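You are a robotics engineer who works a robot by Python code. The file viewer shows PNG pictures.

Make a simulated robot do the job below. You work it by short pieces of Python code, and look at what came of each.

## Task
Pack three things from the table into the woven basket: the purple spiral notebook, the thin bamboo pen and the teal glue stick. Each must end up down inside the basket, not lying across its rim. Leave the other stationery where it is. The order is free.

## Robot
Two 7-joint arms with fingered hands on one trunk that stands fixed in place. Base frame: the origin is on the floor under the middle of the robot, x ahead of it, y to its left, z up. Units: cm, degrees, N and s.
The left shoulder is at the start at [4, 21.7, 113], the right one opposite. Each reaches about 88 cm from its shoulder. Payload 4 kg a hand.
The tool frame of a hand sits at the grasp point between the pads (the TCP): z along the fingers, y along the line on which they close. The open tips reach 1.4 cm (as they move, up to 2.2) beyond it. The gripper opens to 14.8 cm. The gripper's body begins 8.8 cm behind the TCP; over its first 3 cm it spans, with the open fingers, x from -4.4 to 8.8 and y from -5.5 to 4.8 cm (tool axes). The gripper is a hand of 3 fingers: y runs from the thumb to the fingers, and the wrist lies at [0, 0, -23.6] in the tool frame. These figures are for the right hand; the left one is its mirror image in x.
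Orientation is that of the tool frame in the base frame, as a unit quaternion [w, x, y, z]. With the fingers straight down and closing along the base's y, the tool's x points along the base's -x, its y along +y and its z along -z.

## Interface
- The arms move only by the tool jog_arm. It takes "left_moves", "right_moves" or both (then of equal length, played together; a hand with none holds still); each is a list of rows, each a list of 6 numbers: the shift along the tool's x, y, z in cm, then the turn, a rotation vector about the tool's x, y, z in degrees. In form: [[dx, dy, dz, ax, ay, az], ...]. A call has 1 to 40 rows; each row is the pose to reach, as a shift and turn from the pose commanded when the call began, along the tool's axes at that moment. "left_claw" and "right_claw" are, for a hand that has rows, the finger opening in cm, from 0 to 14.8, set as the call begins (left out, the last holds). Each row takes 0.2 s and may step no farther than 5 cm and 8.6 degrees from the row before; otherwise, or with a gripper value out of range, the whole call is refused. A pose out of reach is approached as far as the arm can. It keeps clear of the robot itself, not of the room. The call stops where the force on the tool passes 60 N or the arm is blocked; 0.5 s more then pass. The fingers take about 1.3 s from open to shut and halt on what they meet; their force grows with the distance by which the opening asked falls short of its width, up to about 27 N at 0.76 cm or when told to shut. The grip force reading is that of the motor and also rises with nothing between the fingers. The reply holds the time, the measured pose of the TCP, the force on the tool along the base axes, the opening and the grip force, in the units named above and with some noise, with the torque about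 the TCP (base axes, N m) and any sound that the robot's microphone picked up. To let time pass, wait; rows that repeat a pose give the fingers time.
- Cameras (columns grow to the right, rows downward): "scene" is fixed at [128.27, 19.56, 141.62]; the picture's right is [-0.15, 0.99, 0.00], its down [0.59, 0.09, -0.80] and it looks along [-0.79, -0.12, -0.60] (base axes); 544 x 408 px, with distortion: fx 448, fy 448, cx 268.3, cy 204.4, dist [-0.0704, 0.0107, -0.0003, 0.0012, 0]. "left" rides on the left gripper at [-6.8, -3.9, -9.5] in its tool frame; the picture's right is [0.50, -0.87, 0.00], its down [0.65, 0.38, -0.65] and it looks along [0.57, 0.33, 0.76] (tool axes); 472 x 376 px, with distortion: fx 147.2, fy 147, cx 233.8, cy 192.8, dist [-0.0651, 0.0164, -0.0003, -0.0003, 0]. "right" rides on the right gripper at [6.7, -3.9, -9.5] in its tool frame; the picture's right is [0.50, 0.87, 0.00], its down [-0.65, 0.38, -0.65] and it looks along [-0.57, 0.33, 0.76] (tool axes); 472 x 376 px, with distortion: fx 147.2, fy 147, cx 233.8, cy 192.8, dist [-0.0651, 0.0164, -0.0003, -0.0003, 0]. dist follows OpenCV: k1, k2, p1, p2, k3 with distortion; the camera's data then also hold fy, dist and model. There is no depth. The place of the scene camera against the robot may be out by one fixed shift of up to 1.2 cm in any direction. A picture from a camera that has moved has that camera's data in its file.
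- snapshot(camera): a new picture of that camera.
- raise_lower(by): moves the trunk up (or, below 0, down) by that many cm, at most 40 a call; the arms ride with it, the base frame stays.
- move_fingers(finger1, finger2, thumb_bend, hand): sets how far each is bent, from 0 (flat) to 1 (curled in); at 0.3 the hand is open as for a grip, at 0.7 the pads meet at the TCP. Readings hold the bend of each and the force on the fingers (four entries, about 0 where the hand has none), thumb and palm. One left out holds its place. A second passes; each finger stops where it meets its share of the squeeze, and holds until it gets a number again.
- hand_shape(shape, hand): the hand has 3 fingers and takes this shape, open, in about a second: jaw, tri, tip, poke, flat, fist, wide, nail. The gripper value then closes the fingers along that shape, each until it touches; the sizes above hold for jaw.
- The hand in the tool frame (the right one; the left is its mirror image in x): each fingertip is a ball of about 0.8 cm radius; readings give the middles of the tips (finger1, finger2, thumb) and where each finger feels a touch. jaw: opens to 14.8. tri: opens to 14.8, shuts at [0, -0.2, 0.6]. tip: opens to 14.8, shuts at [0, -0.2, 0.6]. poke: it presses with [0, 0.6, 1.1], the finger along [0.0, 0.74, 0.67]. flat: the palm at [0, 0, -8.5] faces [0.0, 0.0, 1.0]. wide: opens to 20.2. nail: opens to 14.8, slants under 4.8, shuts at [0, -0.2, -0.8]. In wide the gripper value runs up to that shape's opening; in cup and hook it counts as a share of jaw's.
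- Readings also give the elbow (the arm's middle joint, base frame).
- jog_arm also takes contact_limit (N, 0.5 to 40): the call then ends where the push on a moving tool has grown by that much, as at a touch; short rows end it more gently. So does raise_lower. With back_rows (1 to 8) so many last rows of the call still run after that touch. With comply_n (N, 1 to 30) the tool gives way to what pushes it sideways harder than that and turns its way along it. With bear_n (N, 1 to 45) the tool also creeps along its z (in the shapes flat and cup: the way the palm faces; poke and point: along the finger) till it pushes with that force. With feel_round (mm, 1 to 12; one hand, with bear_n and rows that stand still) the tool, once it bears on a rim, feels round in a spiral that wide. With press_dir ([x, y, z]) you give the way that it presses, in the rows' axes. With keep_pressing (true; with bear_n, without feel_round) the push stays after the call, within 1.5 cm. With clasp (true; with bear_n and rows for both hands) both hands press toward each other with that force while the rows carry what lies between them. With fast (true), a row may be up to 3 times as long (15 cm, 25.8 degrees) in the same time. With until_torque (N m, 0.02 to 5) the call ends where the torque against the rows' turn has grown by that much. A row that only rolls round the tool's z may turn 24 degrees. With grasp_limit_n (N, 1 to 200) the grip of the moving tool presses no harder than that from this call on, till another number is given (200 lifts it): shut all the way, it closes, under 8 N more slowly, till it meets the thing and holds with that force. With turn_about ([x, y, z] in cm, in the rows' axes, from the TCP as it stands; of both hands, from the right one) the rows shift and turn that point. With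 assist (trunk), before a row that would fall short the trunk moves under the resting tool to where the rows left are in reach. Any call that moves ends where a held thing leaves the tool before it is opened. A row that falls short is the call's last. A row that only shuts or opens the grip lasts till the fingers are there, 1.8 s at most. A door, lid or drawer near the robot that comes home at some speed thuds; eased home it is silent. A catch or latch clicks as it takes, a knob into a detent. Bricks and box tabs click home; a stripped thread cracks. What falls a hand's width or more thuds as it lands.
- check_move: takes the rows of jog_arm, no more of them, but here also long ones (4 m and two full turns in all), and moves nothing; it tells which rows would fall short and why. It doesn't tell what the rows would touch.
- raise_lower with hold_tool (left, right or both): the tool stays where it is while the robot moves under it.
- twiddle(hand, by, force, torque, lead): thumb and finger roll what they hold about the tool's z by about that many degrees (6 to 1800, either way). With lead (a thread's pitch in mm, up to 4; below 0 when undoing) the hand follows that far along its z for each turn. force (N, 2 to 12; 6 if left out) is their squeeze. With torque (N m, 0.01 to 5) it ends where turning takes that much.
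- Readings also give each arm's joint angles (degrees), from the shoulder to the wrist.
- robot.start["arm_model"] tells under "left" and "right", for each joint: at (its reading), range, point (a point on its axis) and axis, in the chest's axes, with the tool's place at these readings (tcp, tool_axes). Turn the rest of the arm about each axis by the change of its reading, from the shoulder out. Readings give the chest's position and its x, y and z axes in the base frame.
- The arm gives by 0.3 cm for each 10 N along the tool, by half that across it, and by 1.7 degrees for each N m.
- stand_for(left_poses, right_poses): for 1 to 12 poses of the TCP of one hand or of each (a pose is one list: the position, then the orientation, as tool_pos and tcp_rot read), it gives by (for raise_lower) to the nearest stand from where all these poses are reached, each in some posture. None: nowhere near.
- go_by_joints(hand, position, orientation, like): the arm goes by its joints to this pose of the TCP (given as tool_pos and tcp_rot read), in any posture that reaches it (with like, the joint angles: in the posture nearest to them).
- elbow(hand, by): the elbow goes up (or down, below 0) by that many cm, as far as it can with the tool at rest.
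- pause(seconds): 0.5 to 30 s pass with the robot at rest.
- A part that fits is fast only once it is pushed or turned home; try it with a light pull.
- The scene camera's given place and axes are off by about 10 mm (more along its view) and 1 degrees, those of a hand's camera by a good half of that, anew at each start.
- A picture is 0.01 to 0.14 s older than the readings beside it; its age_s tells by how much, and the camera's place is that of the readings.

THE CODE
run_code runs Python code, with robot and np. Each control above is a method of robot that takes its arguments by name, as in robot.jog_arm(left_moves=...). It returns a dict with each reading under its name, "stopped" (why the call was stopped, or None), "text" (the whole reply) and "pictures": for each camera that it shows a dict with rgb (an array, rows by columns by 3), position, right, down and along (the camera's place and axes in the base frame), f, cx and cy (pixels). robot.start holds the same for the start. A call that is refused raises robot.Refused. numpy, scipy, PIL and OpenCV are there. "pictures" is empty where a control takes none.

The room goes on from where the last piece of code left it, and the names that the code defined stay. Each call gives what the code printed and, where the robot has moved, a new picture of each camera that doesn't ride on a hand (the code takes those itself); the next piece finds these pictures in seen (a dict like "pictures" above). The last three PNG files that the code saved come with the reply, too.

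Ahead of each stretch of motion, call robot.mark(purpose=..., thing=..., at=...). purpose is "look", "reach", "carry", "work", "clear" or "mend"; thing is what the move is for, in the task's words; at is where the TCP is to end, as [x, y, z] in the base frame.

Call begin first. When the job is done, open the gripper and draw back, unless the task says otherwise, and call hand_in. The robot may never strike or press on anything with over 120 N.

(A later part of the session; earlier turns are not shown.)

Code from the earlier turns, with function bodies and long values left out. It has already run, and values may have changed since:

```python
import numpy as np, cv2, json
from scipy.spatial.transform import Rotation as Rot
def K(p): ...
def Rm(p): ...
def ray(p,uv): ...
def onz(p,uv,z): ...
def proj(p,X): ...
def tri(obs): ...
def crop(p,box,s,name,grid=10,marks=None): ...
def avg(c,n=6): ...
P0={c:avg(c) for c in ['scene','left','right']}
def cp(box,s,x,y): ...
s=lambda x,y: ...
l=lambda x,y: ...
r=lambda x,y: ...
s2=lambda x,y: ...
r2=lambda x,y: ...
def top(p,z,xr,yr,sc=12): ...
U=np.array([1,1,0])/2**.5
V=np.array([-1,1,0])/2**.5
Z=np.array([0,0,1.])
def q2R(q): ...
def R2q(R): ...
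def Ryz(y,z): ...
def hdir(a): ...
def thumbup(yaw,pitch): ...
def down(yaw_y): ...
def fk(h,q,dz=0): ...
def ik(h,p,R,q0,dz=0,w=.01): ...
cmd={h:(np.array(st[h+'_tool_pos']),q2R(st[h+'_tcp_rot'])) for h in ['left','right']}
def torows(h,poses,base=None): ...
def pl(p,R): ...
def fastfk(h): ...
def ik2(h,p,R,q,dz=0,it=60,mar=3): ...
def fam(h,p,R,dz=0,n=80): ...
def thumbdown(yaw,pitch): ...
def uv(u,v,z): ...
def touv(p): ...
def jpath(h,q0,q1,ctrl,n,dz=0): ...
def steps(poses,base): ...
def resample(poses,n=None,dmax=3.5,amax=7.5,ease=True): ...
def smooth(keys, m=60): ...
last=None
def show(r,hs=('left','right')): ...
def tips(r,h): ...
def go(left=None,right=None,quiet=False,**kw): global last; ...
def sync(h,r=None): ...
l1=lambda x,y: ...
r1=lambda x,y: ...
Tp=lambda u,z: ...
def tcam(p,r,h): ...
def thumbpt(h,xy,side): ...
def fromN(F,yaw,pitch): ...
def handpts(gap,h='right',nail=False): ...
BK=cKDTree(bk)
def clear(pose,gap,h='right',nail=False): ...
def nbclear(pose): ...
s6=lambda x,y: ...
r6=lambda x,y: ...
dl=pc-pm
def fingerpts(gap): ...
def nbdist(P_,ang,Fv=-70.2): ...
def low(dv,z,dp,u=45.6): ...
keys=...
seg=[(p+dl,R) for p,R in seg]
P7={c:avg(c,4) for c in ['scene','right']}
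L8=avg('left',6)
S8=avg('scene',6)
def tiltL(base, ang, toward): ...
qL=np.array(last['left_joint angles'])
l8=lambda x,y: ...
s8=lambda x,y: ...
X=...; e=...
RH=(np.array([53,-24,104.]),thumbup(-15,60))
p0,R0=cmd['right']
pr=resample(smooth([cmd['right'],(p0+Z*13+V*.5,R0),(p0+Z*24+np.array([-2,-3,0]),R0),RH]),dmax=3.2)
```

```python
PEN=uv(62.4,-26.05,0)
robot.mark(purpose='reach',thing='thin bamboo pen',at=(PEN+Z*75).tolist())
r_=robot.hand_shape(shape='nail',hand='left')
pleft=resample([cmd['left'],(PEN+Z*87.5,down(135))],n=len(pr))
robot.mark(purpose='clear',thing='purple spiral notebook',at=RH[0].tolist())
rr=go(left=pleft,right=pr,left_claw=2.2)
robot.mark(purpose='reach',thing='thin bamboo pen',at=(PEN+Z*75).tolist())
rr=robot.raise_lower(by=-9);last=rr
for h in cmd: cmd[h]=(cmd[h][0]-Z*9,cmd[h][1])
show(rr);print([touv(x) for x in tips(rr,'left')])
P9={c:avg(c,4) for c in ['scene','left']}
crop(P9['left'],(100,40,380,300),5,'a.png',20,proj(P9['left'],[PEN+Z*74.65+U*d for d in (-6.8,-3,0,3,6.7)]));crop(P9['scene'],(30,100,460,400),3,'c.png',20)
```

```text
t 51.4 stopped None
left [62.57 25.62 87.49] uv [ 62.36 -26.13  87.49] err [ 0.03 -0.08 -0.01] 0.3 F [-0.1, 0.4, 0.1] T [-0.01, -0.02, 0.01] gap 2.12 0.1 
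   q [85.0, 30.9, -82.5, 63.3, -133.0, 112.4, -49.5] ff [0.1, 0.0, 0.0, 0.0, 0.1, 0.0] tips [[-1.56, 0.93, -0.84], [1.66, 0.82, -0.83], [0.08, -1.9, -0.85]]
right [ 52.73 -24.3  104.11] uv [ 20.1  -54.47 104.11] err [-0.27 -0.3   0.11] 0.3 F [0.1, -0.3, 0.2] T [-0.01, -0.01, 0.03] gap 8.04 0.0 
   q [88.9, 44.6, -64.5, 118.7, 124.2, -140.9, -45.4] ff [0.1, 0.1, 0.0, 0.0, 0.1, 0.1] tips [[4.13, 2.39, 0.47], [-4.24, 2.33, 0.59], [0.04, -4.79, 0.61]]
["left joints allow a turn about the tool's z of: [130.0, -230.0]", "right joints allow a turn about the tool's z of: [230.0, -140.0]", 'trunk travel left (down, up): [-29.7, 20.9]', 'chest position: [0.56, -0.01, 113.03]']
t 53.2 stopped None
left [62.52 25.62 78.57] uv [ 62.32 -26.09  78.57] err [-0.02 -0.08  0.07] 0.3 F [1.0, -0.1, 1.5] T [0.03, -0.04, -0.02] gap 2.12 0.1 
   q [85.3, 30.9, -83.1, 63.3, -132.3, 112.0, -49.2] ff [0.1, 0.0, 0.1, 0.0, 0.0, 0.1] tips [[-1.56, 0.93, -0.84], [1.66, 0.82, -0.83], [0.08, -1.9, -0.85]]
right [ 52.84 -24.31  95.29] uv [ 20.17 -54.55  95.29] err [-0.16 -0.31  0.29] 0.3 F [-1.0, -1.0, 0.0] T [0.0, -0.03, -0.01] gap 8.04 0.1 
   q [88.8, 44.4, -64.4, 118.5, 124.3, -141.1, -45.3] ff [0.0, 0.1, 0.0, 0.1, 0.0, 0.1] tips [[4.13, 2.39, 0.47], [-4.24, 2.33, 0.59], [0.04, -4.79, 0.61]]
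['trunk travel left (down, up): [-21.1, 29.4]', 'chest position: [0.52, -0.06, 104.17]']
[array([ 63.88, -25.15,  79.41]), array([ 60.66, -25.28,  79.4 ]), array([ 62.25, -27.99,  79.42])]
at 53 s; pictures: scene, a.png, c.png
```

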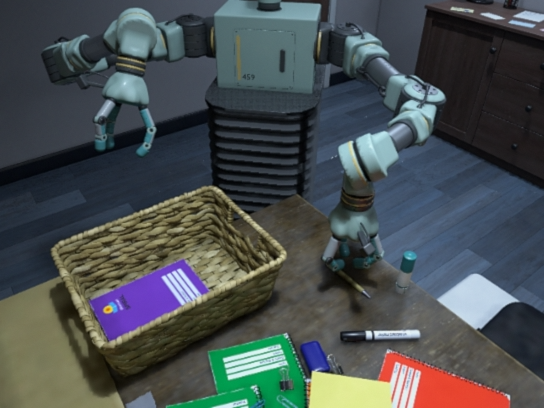

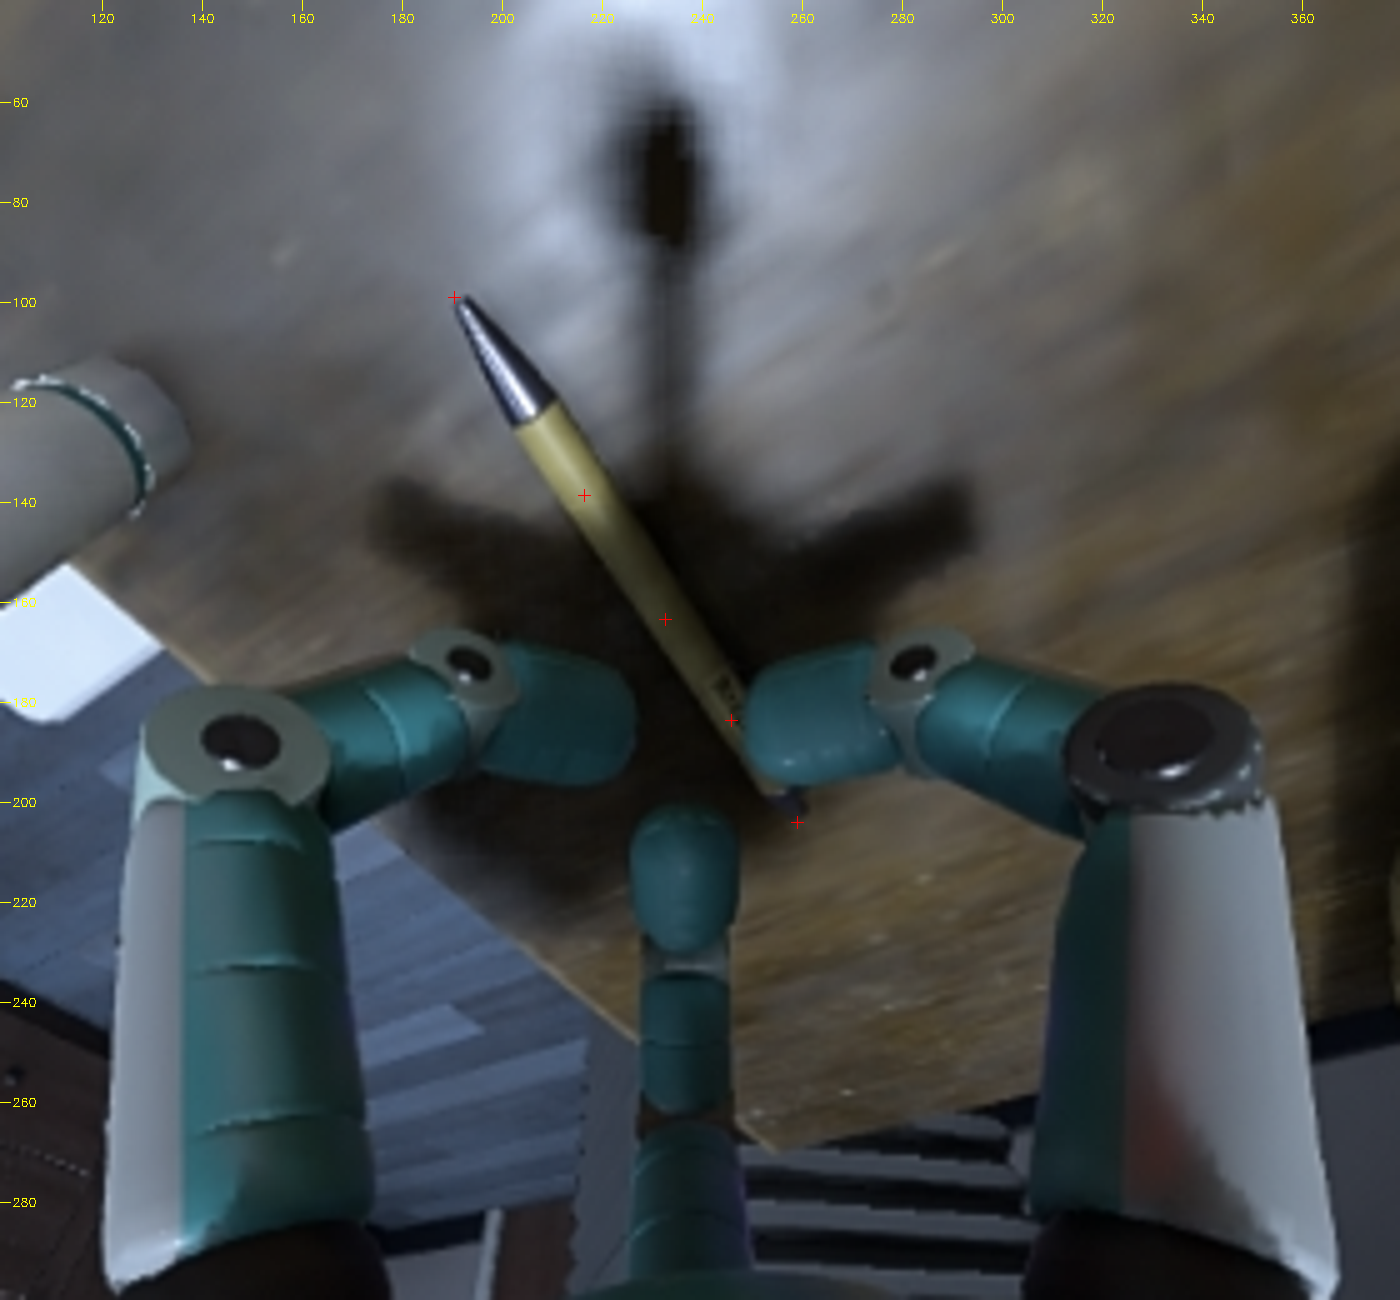

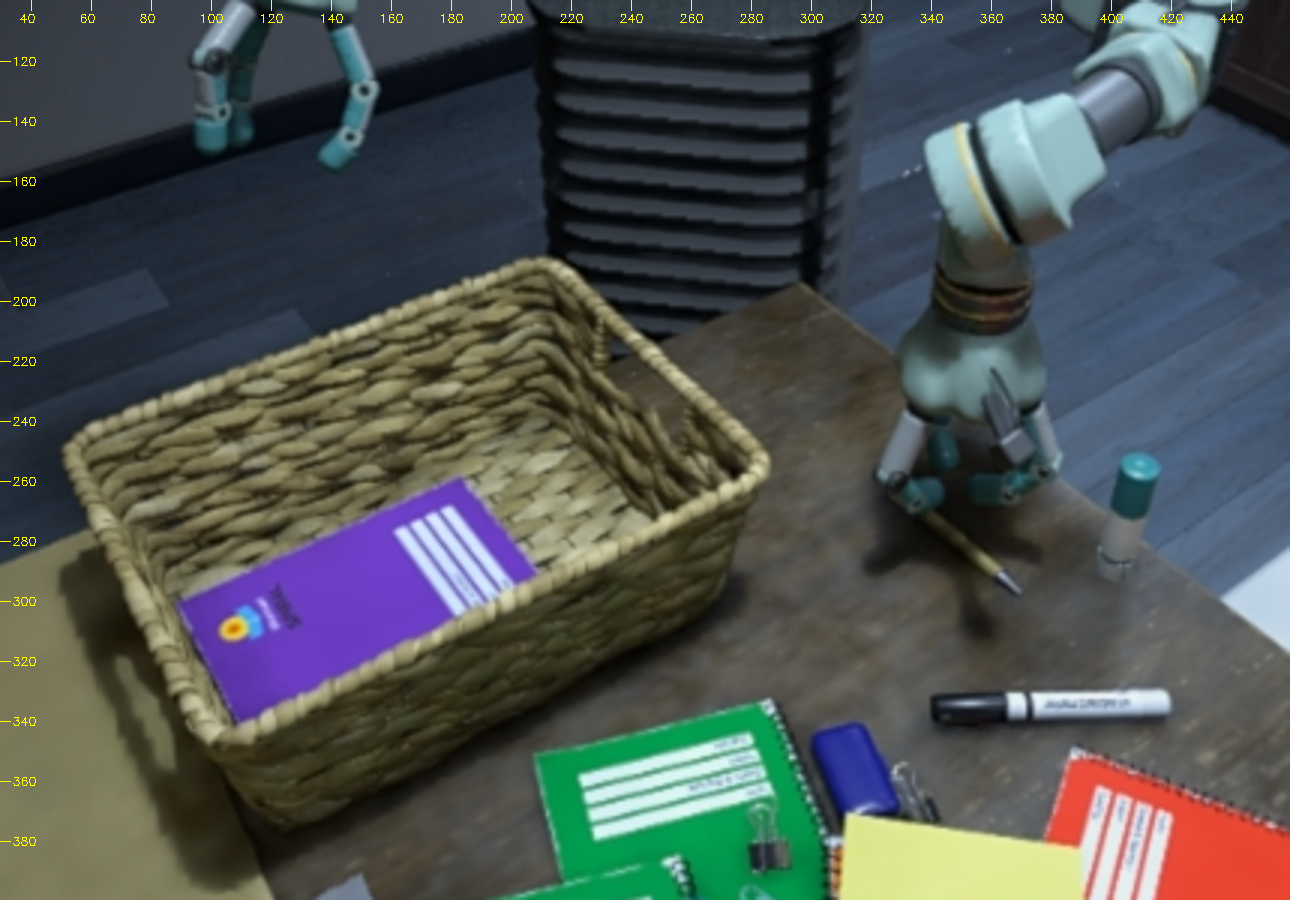

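```python
PG=uv(62.45,-25.55,0)
robot.mark(purpose='reach',thing='thin bamboo pen',at=(PG+Z*74.1).tolist())
p0=cmd['left'][0]
path=[(p0+(PG+Z*77-p0)*t,down(135)) for t in (.3,.65,1)]+[(PG+Z*z,down(135)) for z in (76.2,75.5,75,74.7,74.45,74.2,74,73.8,73.6,73.4)]
rr=go(left=path,left_claw=3.2,contact_limit=2.5)
print([touv(x) for x in tips(rr,'left')])
P9={c:avg(c,4) for c in ['left']}
crop(P9['left'],(100,40,380,300),5,'a.png',20)
```

```text
t 56.6 stopped stopped in row 13 (left hand): the force on the tool changed by as much as was asked; the commanded pose now lies on the row's line, as far along as the tool got
left [62.21 25.93 73.95] uv [ 62.32 -25.65  73.95] err [-0.02 -0.16  0.55] 0.3 F [-1.4, 0.9, 2.3] T [0.0, 0.0, -0.03] gap 3.18 0.1 
   q [80.4, 30.9, -82.6, 62.6, -132.5, 106.8, -47.4] ff [0.5, 1.3, 0.1, 0.0, 0.3, 0.0] tips [[-2.14, 1.18, -0.8], [2.13, 1.21, -0.76], [0.05, -2.48, -0.76]]
["left joints allow a turn about the tool's z of: [130.0, -230.0]", 'trunk travel left (down, up): [-21.1, 29.4]', 'chest position: [0.52, -0.06, 104.17]', "stopped in row 13 (left hand): the force on the tool changed by as much as was asked; the commanded pose now lies on the row's line, as far along as the tool got"]
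[array([ 64.46, -24.46,  74.75]), array([ 60.19, -24.45,  74.71]), array([ 62.29, -28.13,  74.71])]
at 57 s; pictures: scene, a.png
```

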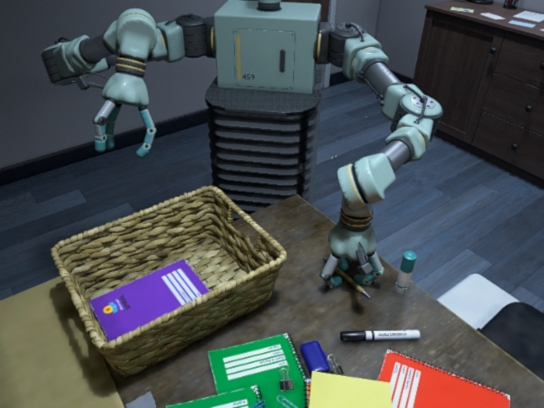

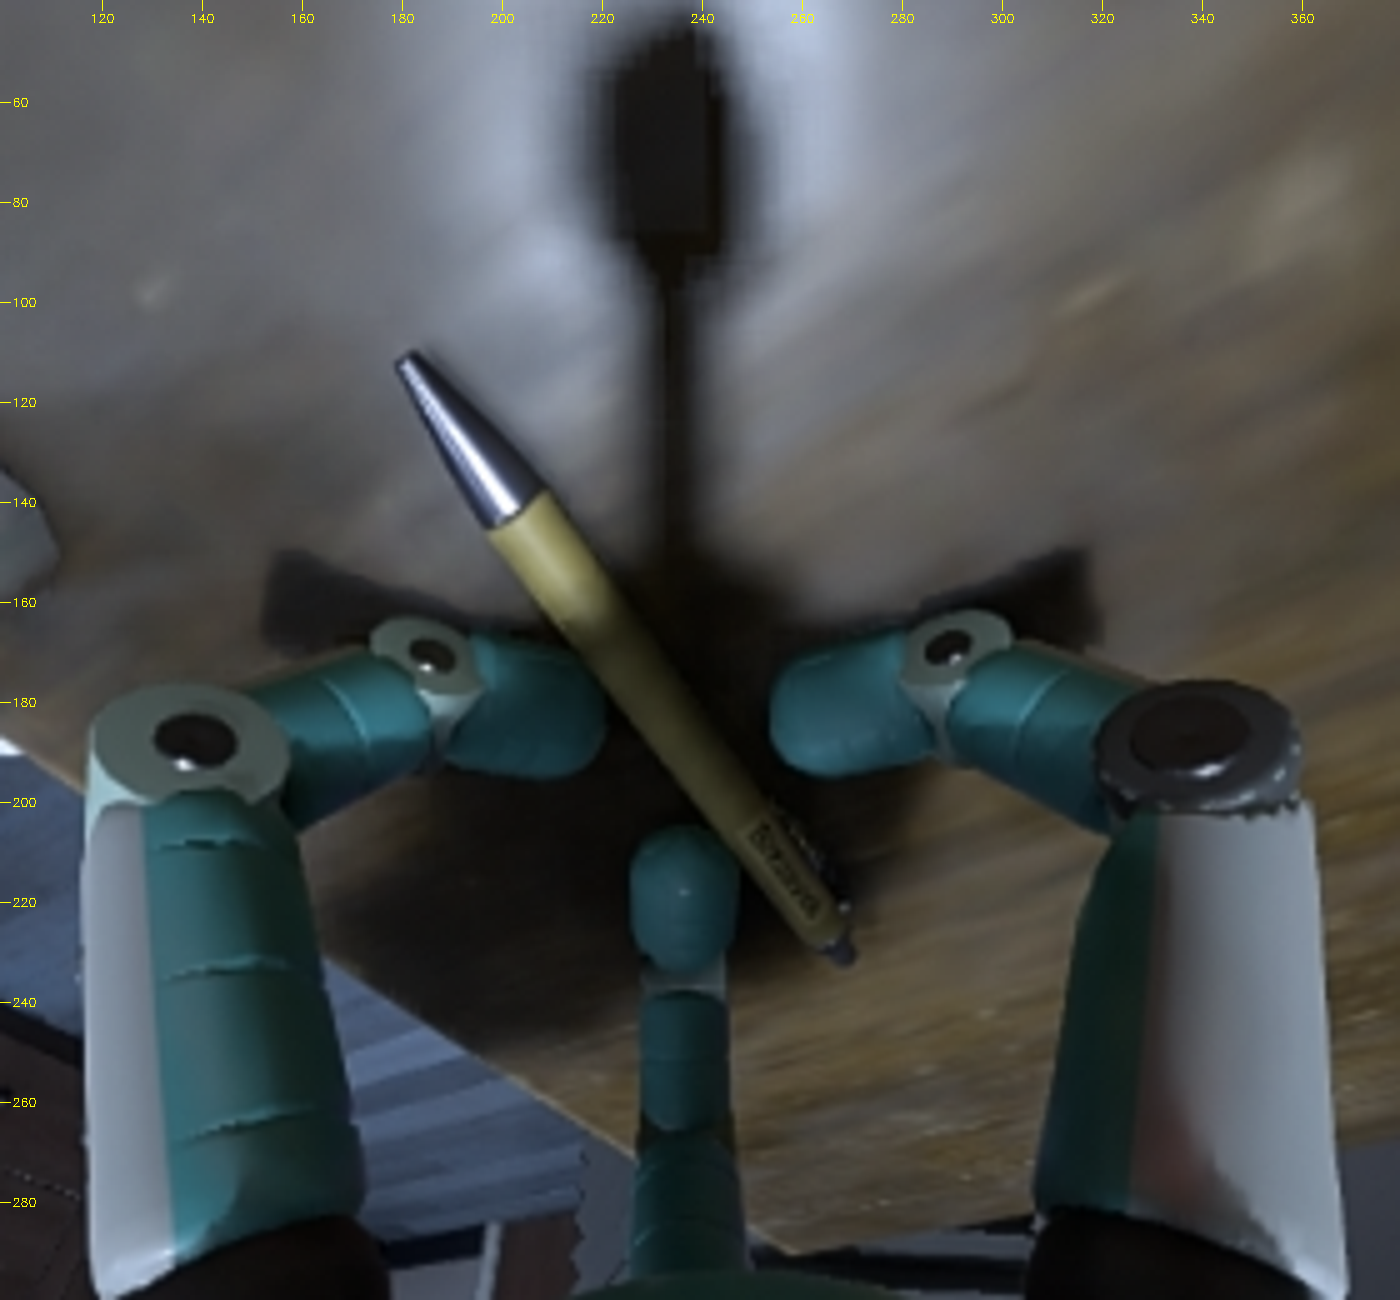

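```python
sync('left');p0=cmd['left'][0]
robot.mark(purpose='reach',thing='thin bamboo pen',at=p0.tolist())
rr=go(left=[cmd['left']]*4,left_claw=0,grasp_limit_n=5,bear_n=3)
print(rr.get('left_touch'))
sync('left');p0,R0=cmd['left']
if rr['left_finger_gap']>0.4 and rr['left_finger_force']>3:
    robot.mark(purpose='carry',thing='thin bamboo pen',at=uv(45.5,-57,77).tolist())
    rr=go(left=[(p0+Z*d,R0) for d in (.5,1.3,2.1,2.9,3.7,4.5)])
P9={c:avg(c,4) for c in ['left','scene']}
crop(P9['left'],(100,40,380,300),5,'a.png',20);crop(P9['scene'],(290,180,440,320),7,'c.png',20)
```

```text
t 58.7 stopped None
left [62.19 25.96 73.97] uv [ 62.33 -25.62  73.97] err [-0.02  0.03  0.02] 0.1 F [0.1, 1.4, 3.3] T [-0.01, -0.01, -0.03] gap 0.8 4.9 
   q [80.4, 31.0, -82.5, 62.8, -132.5, 106.7, -47.3] ff [7.4, 8.4, 0.0, 0.1, 6.7, 0.0] tips [[-0.7, 0.52, -0.77], [0.69, 0.45, -0.84], [0.01, -1.72, -0.77]]
["left joints allow a turn about the tool's z of: [130.0, -230.0]", 'trunk travel left (down, up): [-21.1, 29.4]', 'chest position: [0.5, -0.07, 104.17]']
[[-0.36, 0.35, -0.34], [0.31, 0.16, -0.49], [-0.01, -1.16, -0.61]]
t 60.4 stopped None
left [62.1  26.03 78.4 ] uv [ 62.32 -25.51  78.4 ] err [-0.09  0.07 -0.07] 0.1 F [-0.6, 0.5, -0.7] T [0.02, 0.0, -0.03] gap 0.74 5.1 
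   q [85.3, 31.8, -83.9, 64.2, -131.4, 111.1, -48.7] ff [6.4, 7.1, 0.0, 0.1, 5.5, 0.0] tips [[-0.7, 0.52, -0.77], [0.69, 0.45, -0.84], [0.01, -1.72, -0.77]]
["left joints allow a turn about the tool's z of: [130.0, -230.0]", 'trunk travel left (down, up): [-21.1, 29.4]', 'chest position: [0.53, -0.06, 104.17]']
at 60 s; pictures: scene, a.png, c.png
```

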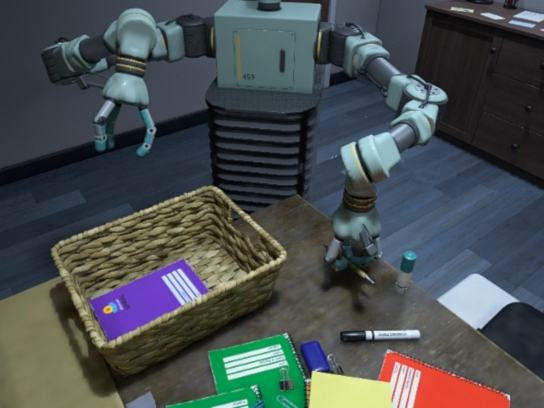

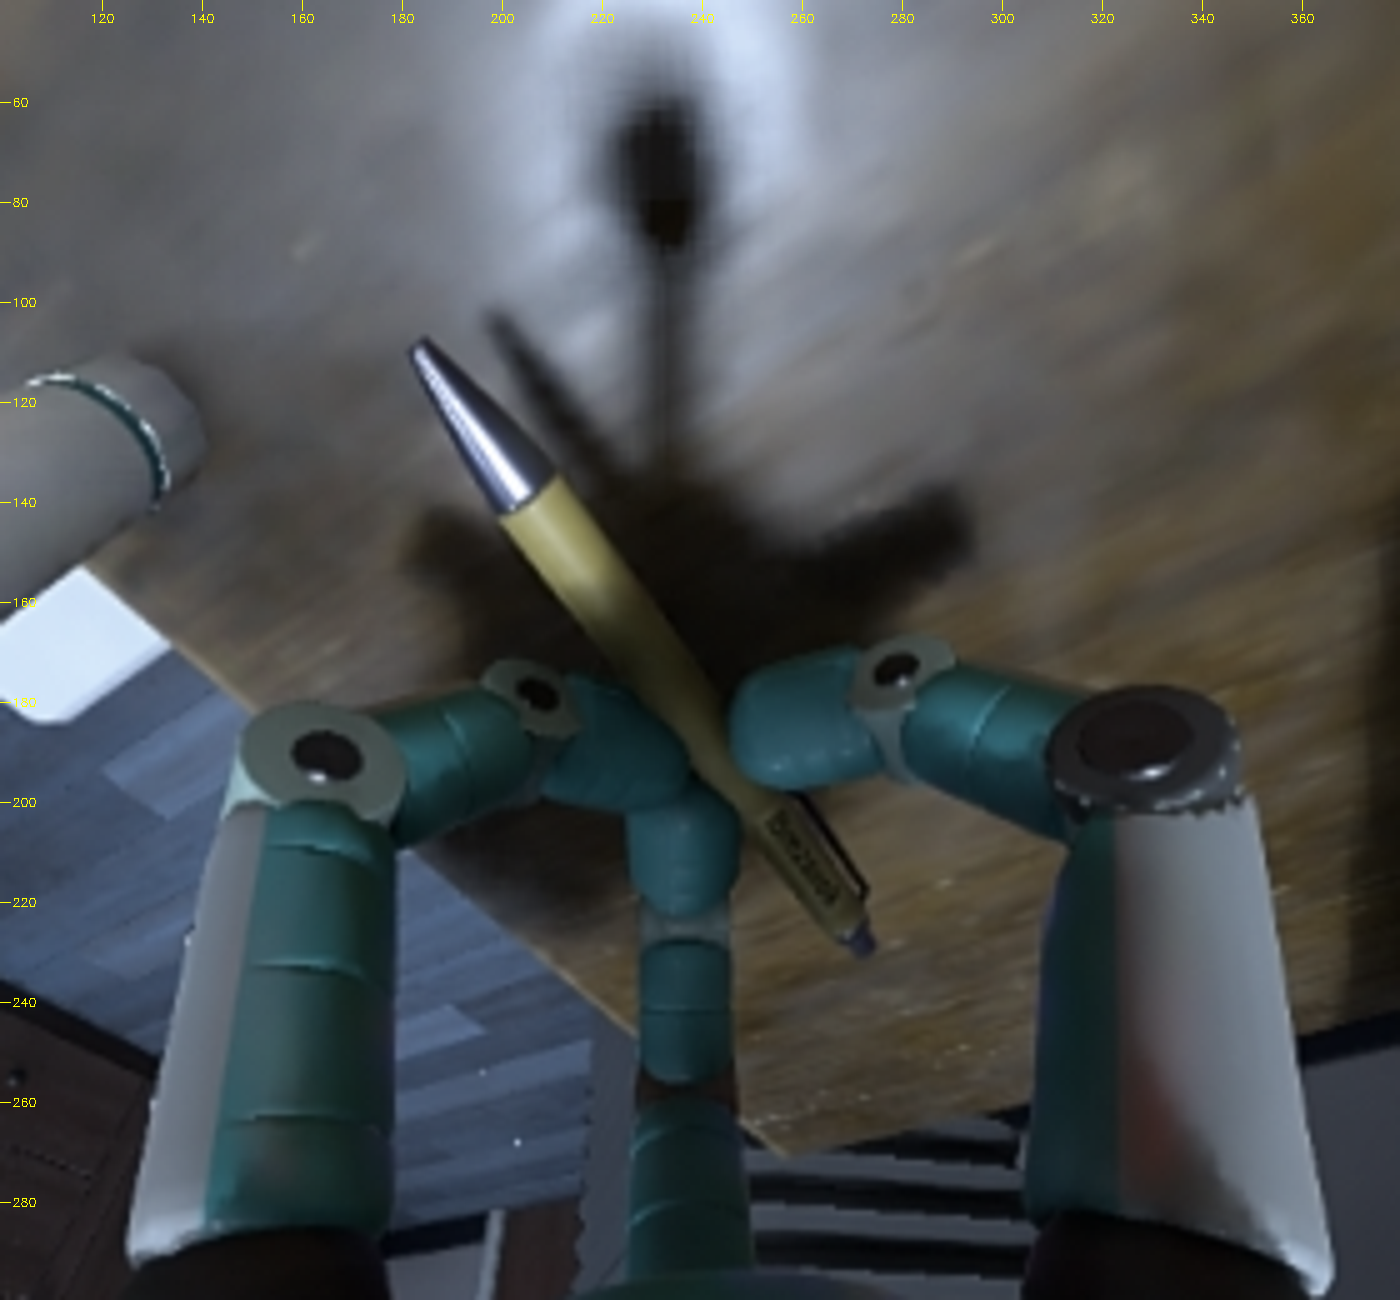

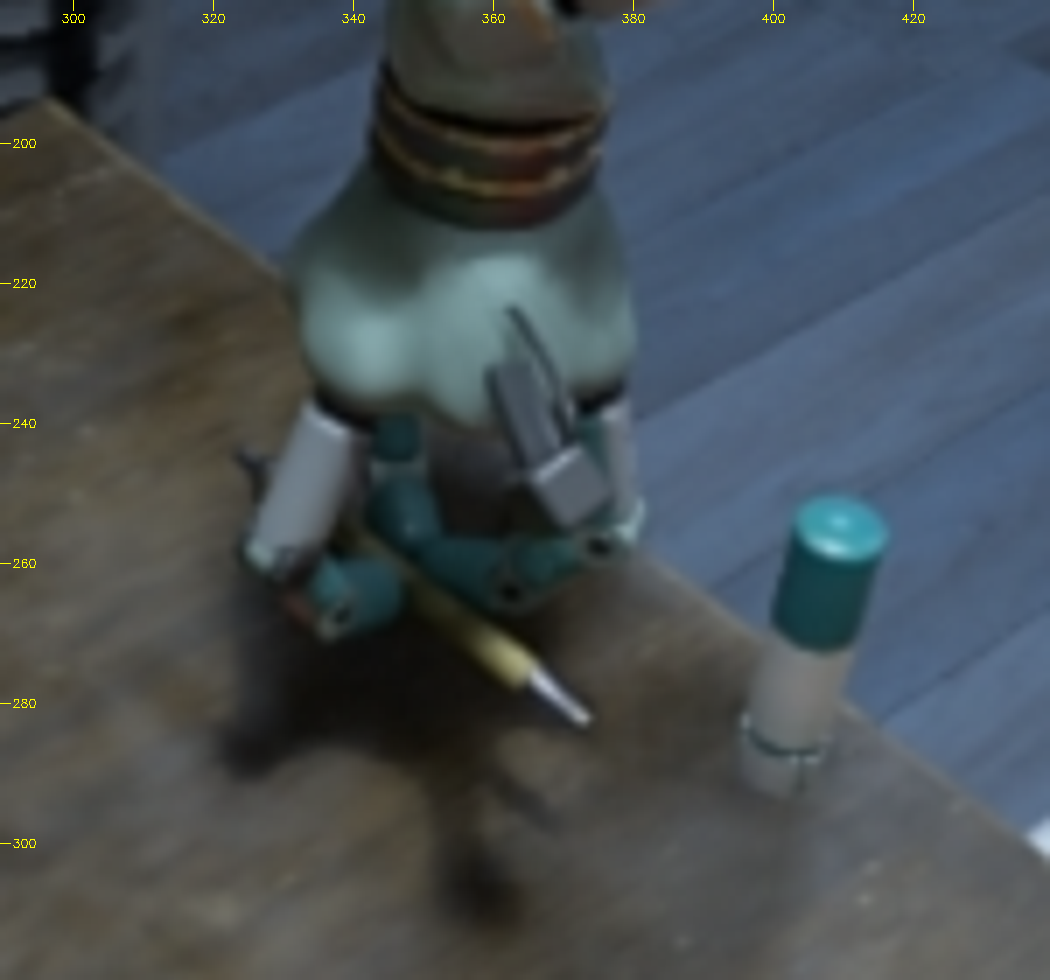

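```python
print('nb corners',touv(onz(P9['scene'],cp((30,100),3,462,477),76)),touv(onz(P9['scene'],cp((30,100),3,178,600),76)), touv(onz(P7['right'],cp((0,0),3,932,230),76)),touv(onz(P7['right'],cp((0,0),3,645,577),76)))
RP=tiltL(down(140),34,140)
PP=uv(46,-56.7,0)
p0,R0=cmd['left']
path=resample(smooth([cmd['left'],(p0+Z*16,R0),(uv(55,-32,101),tiltL(down(137),12,137)),(PP+Z*99+V*6,RP),(PP+Z*88,RP),(PP+Z*79,RP)]),dmax=3)
penpts=np.array([[x,-.6,-.7] for x in np.linspace(-7,7,8)])
print(len(path),min(clear(ps,1,'left') for ps in path),min(BK.query(ps[1].apply(penpts)+ps[0])[0].min()-1.2 for ps in path))
t=robot.check_move(left_moves=torows('left',path+[(PP+Z*76,RP)]))['text'];print(t)
if 'short' not in t:
    robot.mark(purpose='carry',thing='thin bamboo pen',at=(PP+Z*76.7).tolist())
    rr=go(left=path)
    if rr['stopped'] is None:
        rr=go(left=[(PP+Z*z,RP) for z in (78.5,78,77.6,77.3,77,76.8,76.6,76.4,76.2,76.0)],contact_limit=1.5)
    print([touv(x) for x in tips(rr,'left')])
    P9={c:avg(c,4) for c in ['left','scene']}
    crop(P9['left'],(0,0,472,376),3,'a.png',20);crop(P9['scene'],(30,140,330,400),5,'c.png',20)
```

```text
nb corners [ 38.96 -50.91  76.  ] [ 38.34 -71.13  76.  ] [ 38.97 -50.89  76.  ] [ 53.37 -50.76  76.  ]
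21 4.855950083693383 2.654739402069156
every row is in reach
left fingertips at the last pose, as now bent (base frame): [[72.4, -6.4, 76.4], [71.5, -7.5, 76.4], [73.3, -8.1, 77.6]]
t 65.8 stopped None
left [72.61 -7.43 78.98] uv [ 46.09 -56.6   78.98] err [-0.01  0.14 -0.02] 0.2 F [0.1, -0.6, -0.1] T [-0.02, 0.01, -0.05] gap 0.73 5.3 
   q [76.4, -1.6, -65.3, 45.5, -139.6, 74.4, -18.5] ff [6.3, 6.9, 0.0, 0.0, 5.0, 0.0] tips [[-0.7, 0.52, -0.77], [0.69, 0.45, -0.84], [0.01, -1.72, -0.77]]
["left joints allow a turn about the tool's z of: [160.0, -200.0]", 'trunk travel left (down, up): [-21.1, 29.4]', 'chest position: [0.61, -0.28, 103.95]']
t 68.5 stopped stopped in row 10 (left hand): the force on the tool changed by as much as was asked; the commanded pose now lies on the row's line, as far along as the tool got
left [72.63 -7.41 76.37] uv [ 46.12 -56.6   76.37] err [0.01 0.16 0.37] 0.2 F [0.7, -0.2, 0.2] T [0.05, -0.03, 0.0] gap 0.73 4.8 
   q [74.2, -2.4, -65.5, 43.4, -139.5, 71.3, -18.7] ff [6.7, 7.1, 0.0, 0.0, 5.5, 0.1] tips [[-0.75, 0.41, -0.87], [0.69, 0.45, -0.84], [0.01, -1.72, -0.77]]
["left joints allow a turn about the tool's z of: [160.0, -200.0]", 'trunk travel left (down, up): [-21.0, 29.6]', 'chest position: [0.61, -0.28, 103.95]', "stopped in row 10 (left hand): the force on the tool changed by as much as was asked; the commanded pose now lies on the row's line, as far along as the tool got"]
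[array([ 46.8 , -55.71,  76.86]), array([ 45.36, -55.82,  76.82]), array([ 46.19, -57.59,  77.97])]
at 68 s; pictures: scene, a.png, c.png
```

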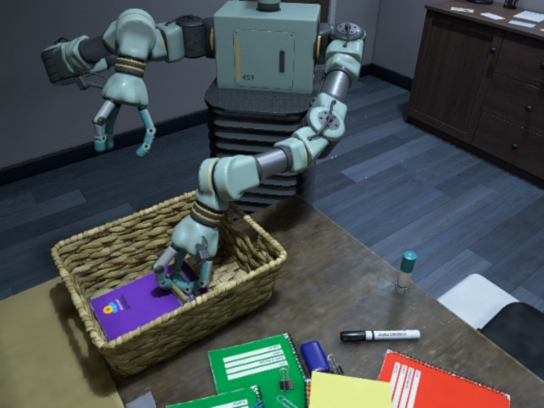

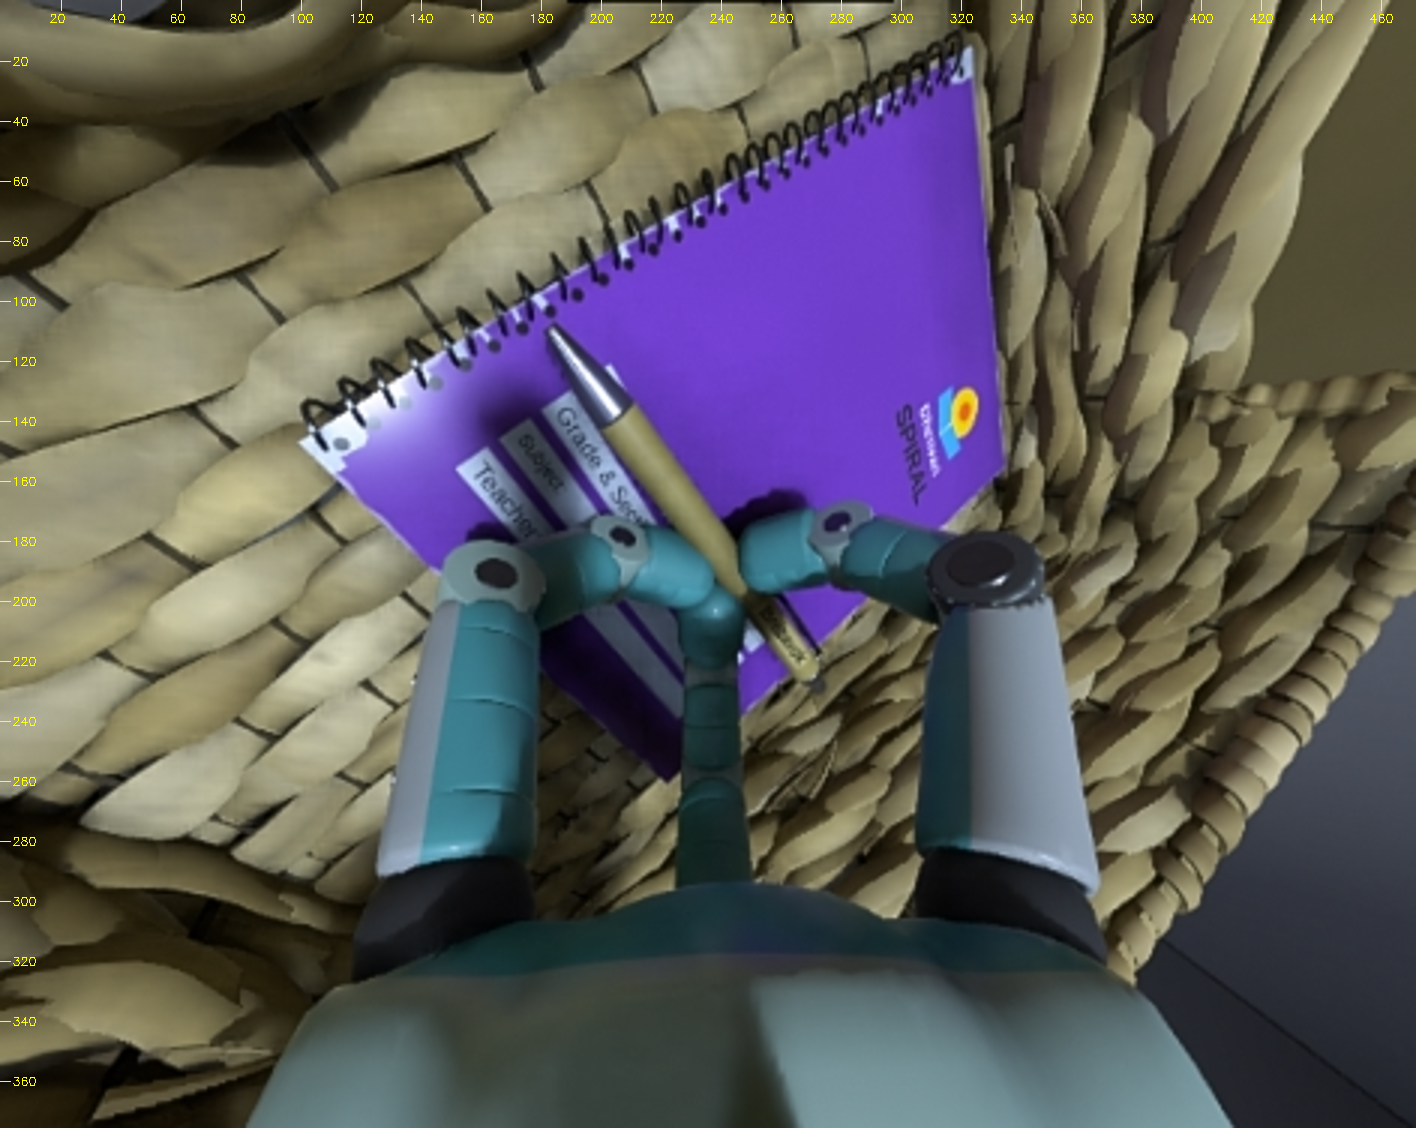

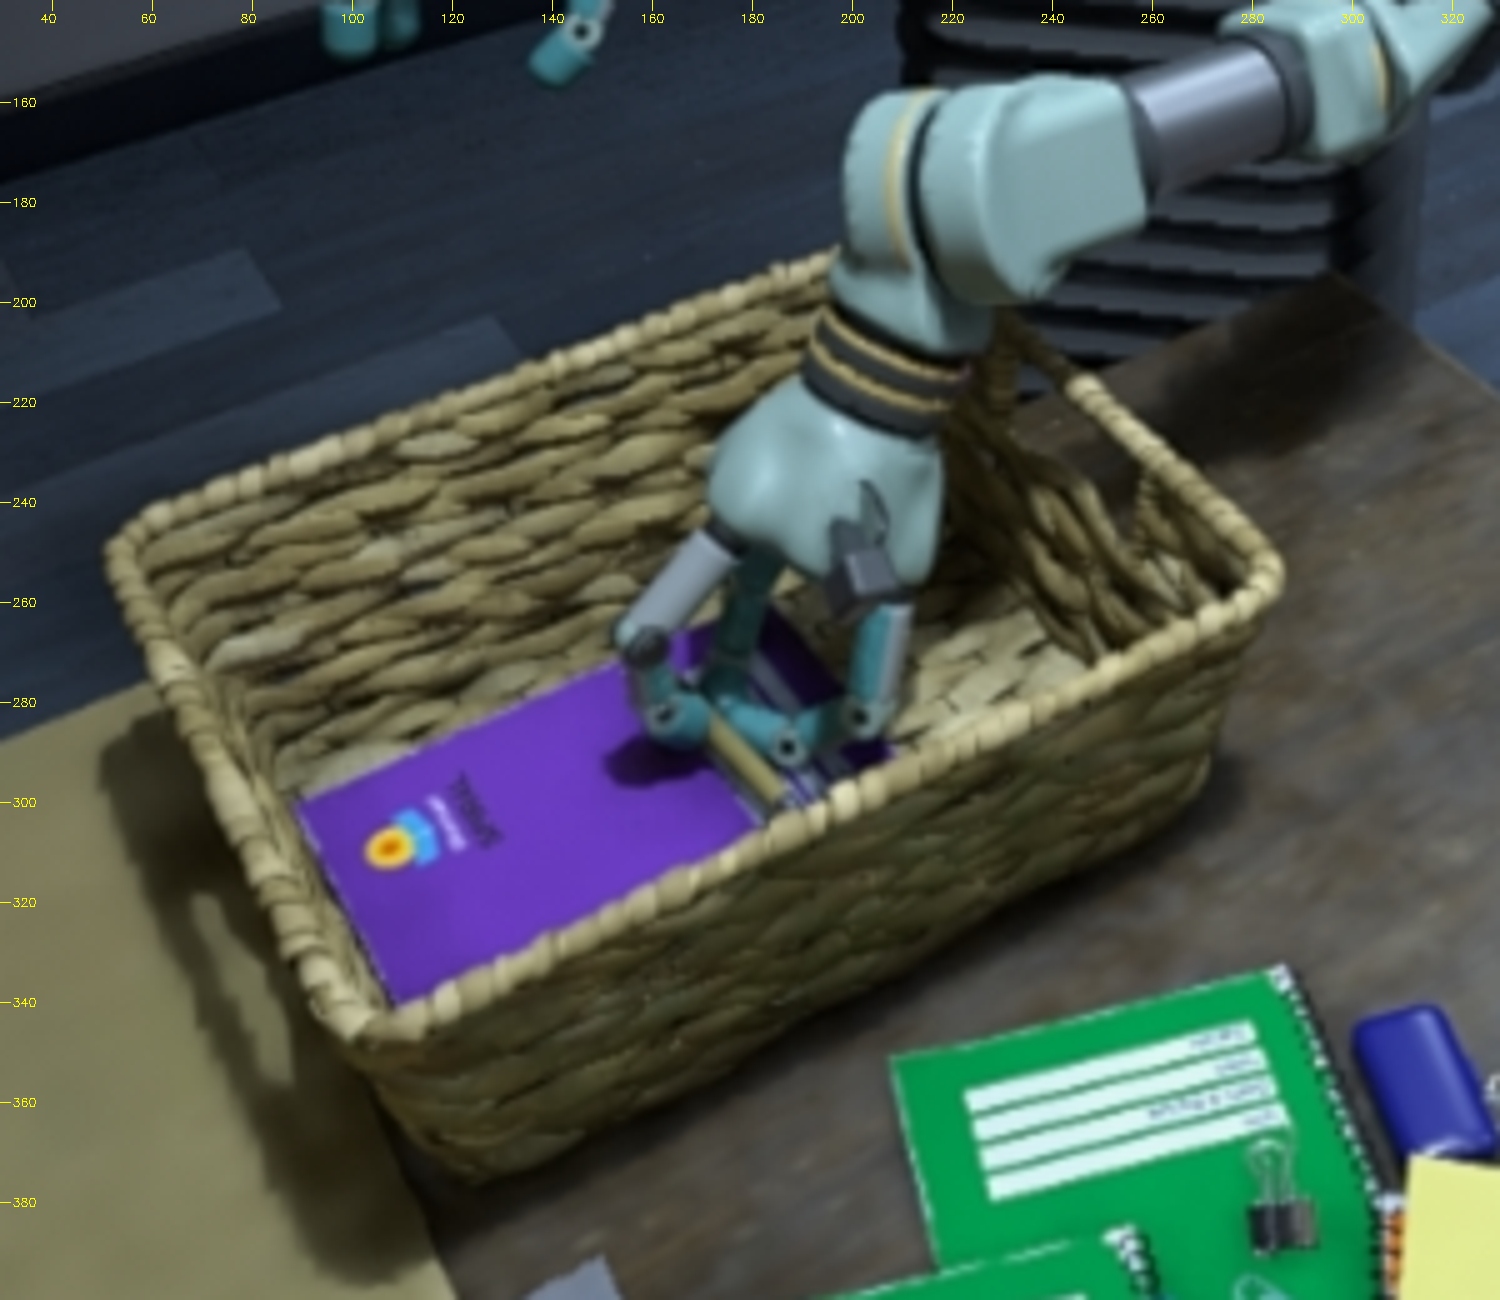

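```python
sync('left');p0,R0=cmd['left']
RG=tiltL(down(150),16,157)
GP=uv(42.2,-52.9,83.1)
q_,e,_=ik2('left',GP,RG,last['left_joint angles'],-9);print(q_.round(0),e,clear((GP,RG),5,'left'))
GS=uv(70.85,-18.7,81.4)
zt=RG.as_matrix()[:,2]
hov=GS+Z*7-zt*.6
rel=[(p0+Z*d,R0) for d in (.1,.25,.4,.55,.7)]
path=resample(smooth([rel[-1],(p0+Z*10+V*2,R0),(uv(48,-48,103),R0),(uv(64,-26,100),RG),(hov+Z*5,RG),(hov,RG)]),dmax=3.2)
print(len(path),min(clear(ps,3.5,'left') for ps in path))
t=robot.check_move(left_moves=torows('left',rel+path+[(GS,RG),(GS+Z*18,RG),(GP+Z*16,RG),(GP,RG)]))['text'];print(t)
if 'short' not in t:
    robot.mark(purpose='clear',thing='thin bamboo pen',at=rel[-1][0].tolist())
    rr=go(left=rel,left_claw=3.5)
    pa=robot.snapshot(camera='left')['pictures']['left'];crop(pa,(0,0,472,376),2,'b.png',20)
    if rr['stopped'] is None and rr['left_finger_force']<1:
        robot.mark(purpose='reach',thing='teal glue stick',at=GS.tolist())
        rr=go(left=path)
        P10={c:avg(c,4) for c in ['left','scene']}
        crop(P10['left'],(100,40,380,300),5,'a.png',20,proj(P10['left'],[uv(70.85,-18.7,z) for z in (74.1,83.5)]));crop(P10['scene'],(30,100,460,400),3,'c.png',20)
```

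```text
[  87.  -10.  -75.   36. -140.   99.  -15.] 0.007972170545487767 0.48661365737066364
21 4.240003877232571
left hand would fall short: row 29 (row 29: the arm is stretched; short by 1.4 cm and 0.0 degrees; another posture of the arm reaches the last pose; with assist the robot looks for a place from which the rows are in reach)
left fingertips at the last pose, as now bent (base frame): [[67.0, -6.7, 83.7], [66.3, -7.9, 83.7], [68.4, -8.4, 84.3]]
at 68 s; pictures: scene
```

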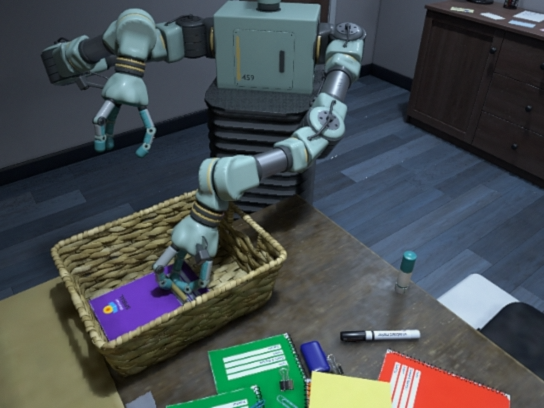

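```python
RG=tiltL(down(115),17,155)
q_,e,_=ik2('left',GP,RG,last['left_joint angles'],-9);print(q_.round(0),e,clear((GP,RG),5,'left'))
zt=RG.as_matrix()[:,2]
hov=GS+Z*7-zt*.6
path=resample(smooth([rel[-1],(p0+Z*10+V*2,R0),(uv(48,-48,103),R0),(uv(64,-26,100),RG),(hov+Z*5,RG),(hov,RG)]),dmax=3.2)
gc=resample(smooth([(GS+Z*4,RG),(GS+Z*19,RG),(uv(56,-30,106),tiltL(RG,6,155)),(uv(42.5,-47,105),tiltL(RG,10,155)),(GP+Z*11+V*1,tiltL(RG,4,155)),(GP+Z*2.5,RG)]),dmax=3.2)
stick=RG.inv().apply(np.array([[0,0,z] for z in np.linspace(-7.3,2,6)]))
print(len(path),min(clear(ps,3.5,'left') for ps in path),len(gc),min(clear(ps,3,'left') for ps in gc),min(BK.query(ps[1].apply(stick)+ps[0])[0].min()-2 for ps in gc))
t=robot.check_move(left_moves=torows('left',rel[-1:]+path[::2]+[(GS,RG)]+gc+[(GP,RG)]))['text'];print(t)
if 'short' not in t:
    robot.mark(purpose='clear',thing='thin bamboo pen',at=rel[-1][0].tolist())
    rr=go(left=rel,left_claw=3.5)
    pa=robot.snapshot(camera='left')['pictures']['left'];crop(pa,(0,0,472,376),2,'b.png',20)
    if rr['stopped'] is None and rr['left_finger_force']<1:
        robot.mark(purpose='reach',thing='teal glue stick',at=GS.tolist())
        rr=go(left=path)
        P10={c:avg(c,4) for c in ['left','scene']}
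        crop(P10['left'],(100,40,380,300),5,'a.png',20,proj(P10['left'],[uv(70.85,-18.7,z) for z in (74.1,83.5)]));crop(P10['scene'],(30,100,460,400),3,'c.png',20)
```

```text
[  88.   -8.  -79.   39. -134.   95.  -47.] 0.002496795701248875 2.264739137384578
21 4.239999573083905 22 3.3248452219996674 4.674965854669052
every row is in reach
left fingertips at the last pose, as now bent (base frame): [[67.4, -6.9, 83.8], [66.2, -7.5, 83.6], [67.6, -9.0, 84.2]]
t 69.9 stopped None
left [72.57 -7.48 76.98] uv [ 46.03 -56.6   76.98] err [-0.06 -0.07 -0.09] 0.2 F [-0.4, -0.4, 0.1] T [0.01, 0.01, -0.01] gap 3.42 0.0 
   q [74.8, -2.1, -65.6, 44.0, -139.3, 71.9, -18.6] ff [0.1, 0.0, 0.0, 0.0, 0.0, 0.0] tips [[-2.22, 1.3, -0.73], [2.2, 1.29, -0.81], [-0.09, -2.53, -0.75]]
["left joints allow a turn about the tool's z of: [160.0, -200.0]", 'trunk travel left (down, up): [-21.0, 29.6]', 'chest position: [0.61, -0.28, 103.95]']
t 75.5 stopped None
left [62.9  36.97 88.72] uv [ 70.62 -18.34  88.72] err [-0.26  0.02 -0.25] 0.3 F [0.2, -1.2, -0.2] T [0.01, -0.01, -0.02] gap 3.41 0.0 
   q [93.1, 49.5, -80.5, 71.9, -122.6, 101.9, -74.3] ff [0.0, 0.1, 0.0, 0.0, 0.0, 0.0] tips [[-2.22, 1.3, -0.73], [2.2, 1.29, -0.81], [-0.09, -2.53, -0.75]]
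["left joints allow a turn about the tool's z of: [100.0, -260.0]", 'trunk travel left (down, up): [-21.0, 29.6]', 'chest position: [0.5, -0.03, 104.01]']
at 76 s; pictures: scene, b.png, a.png, c.png
```

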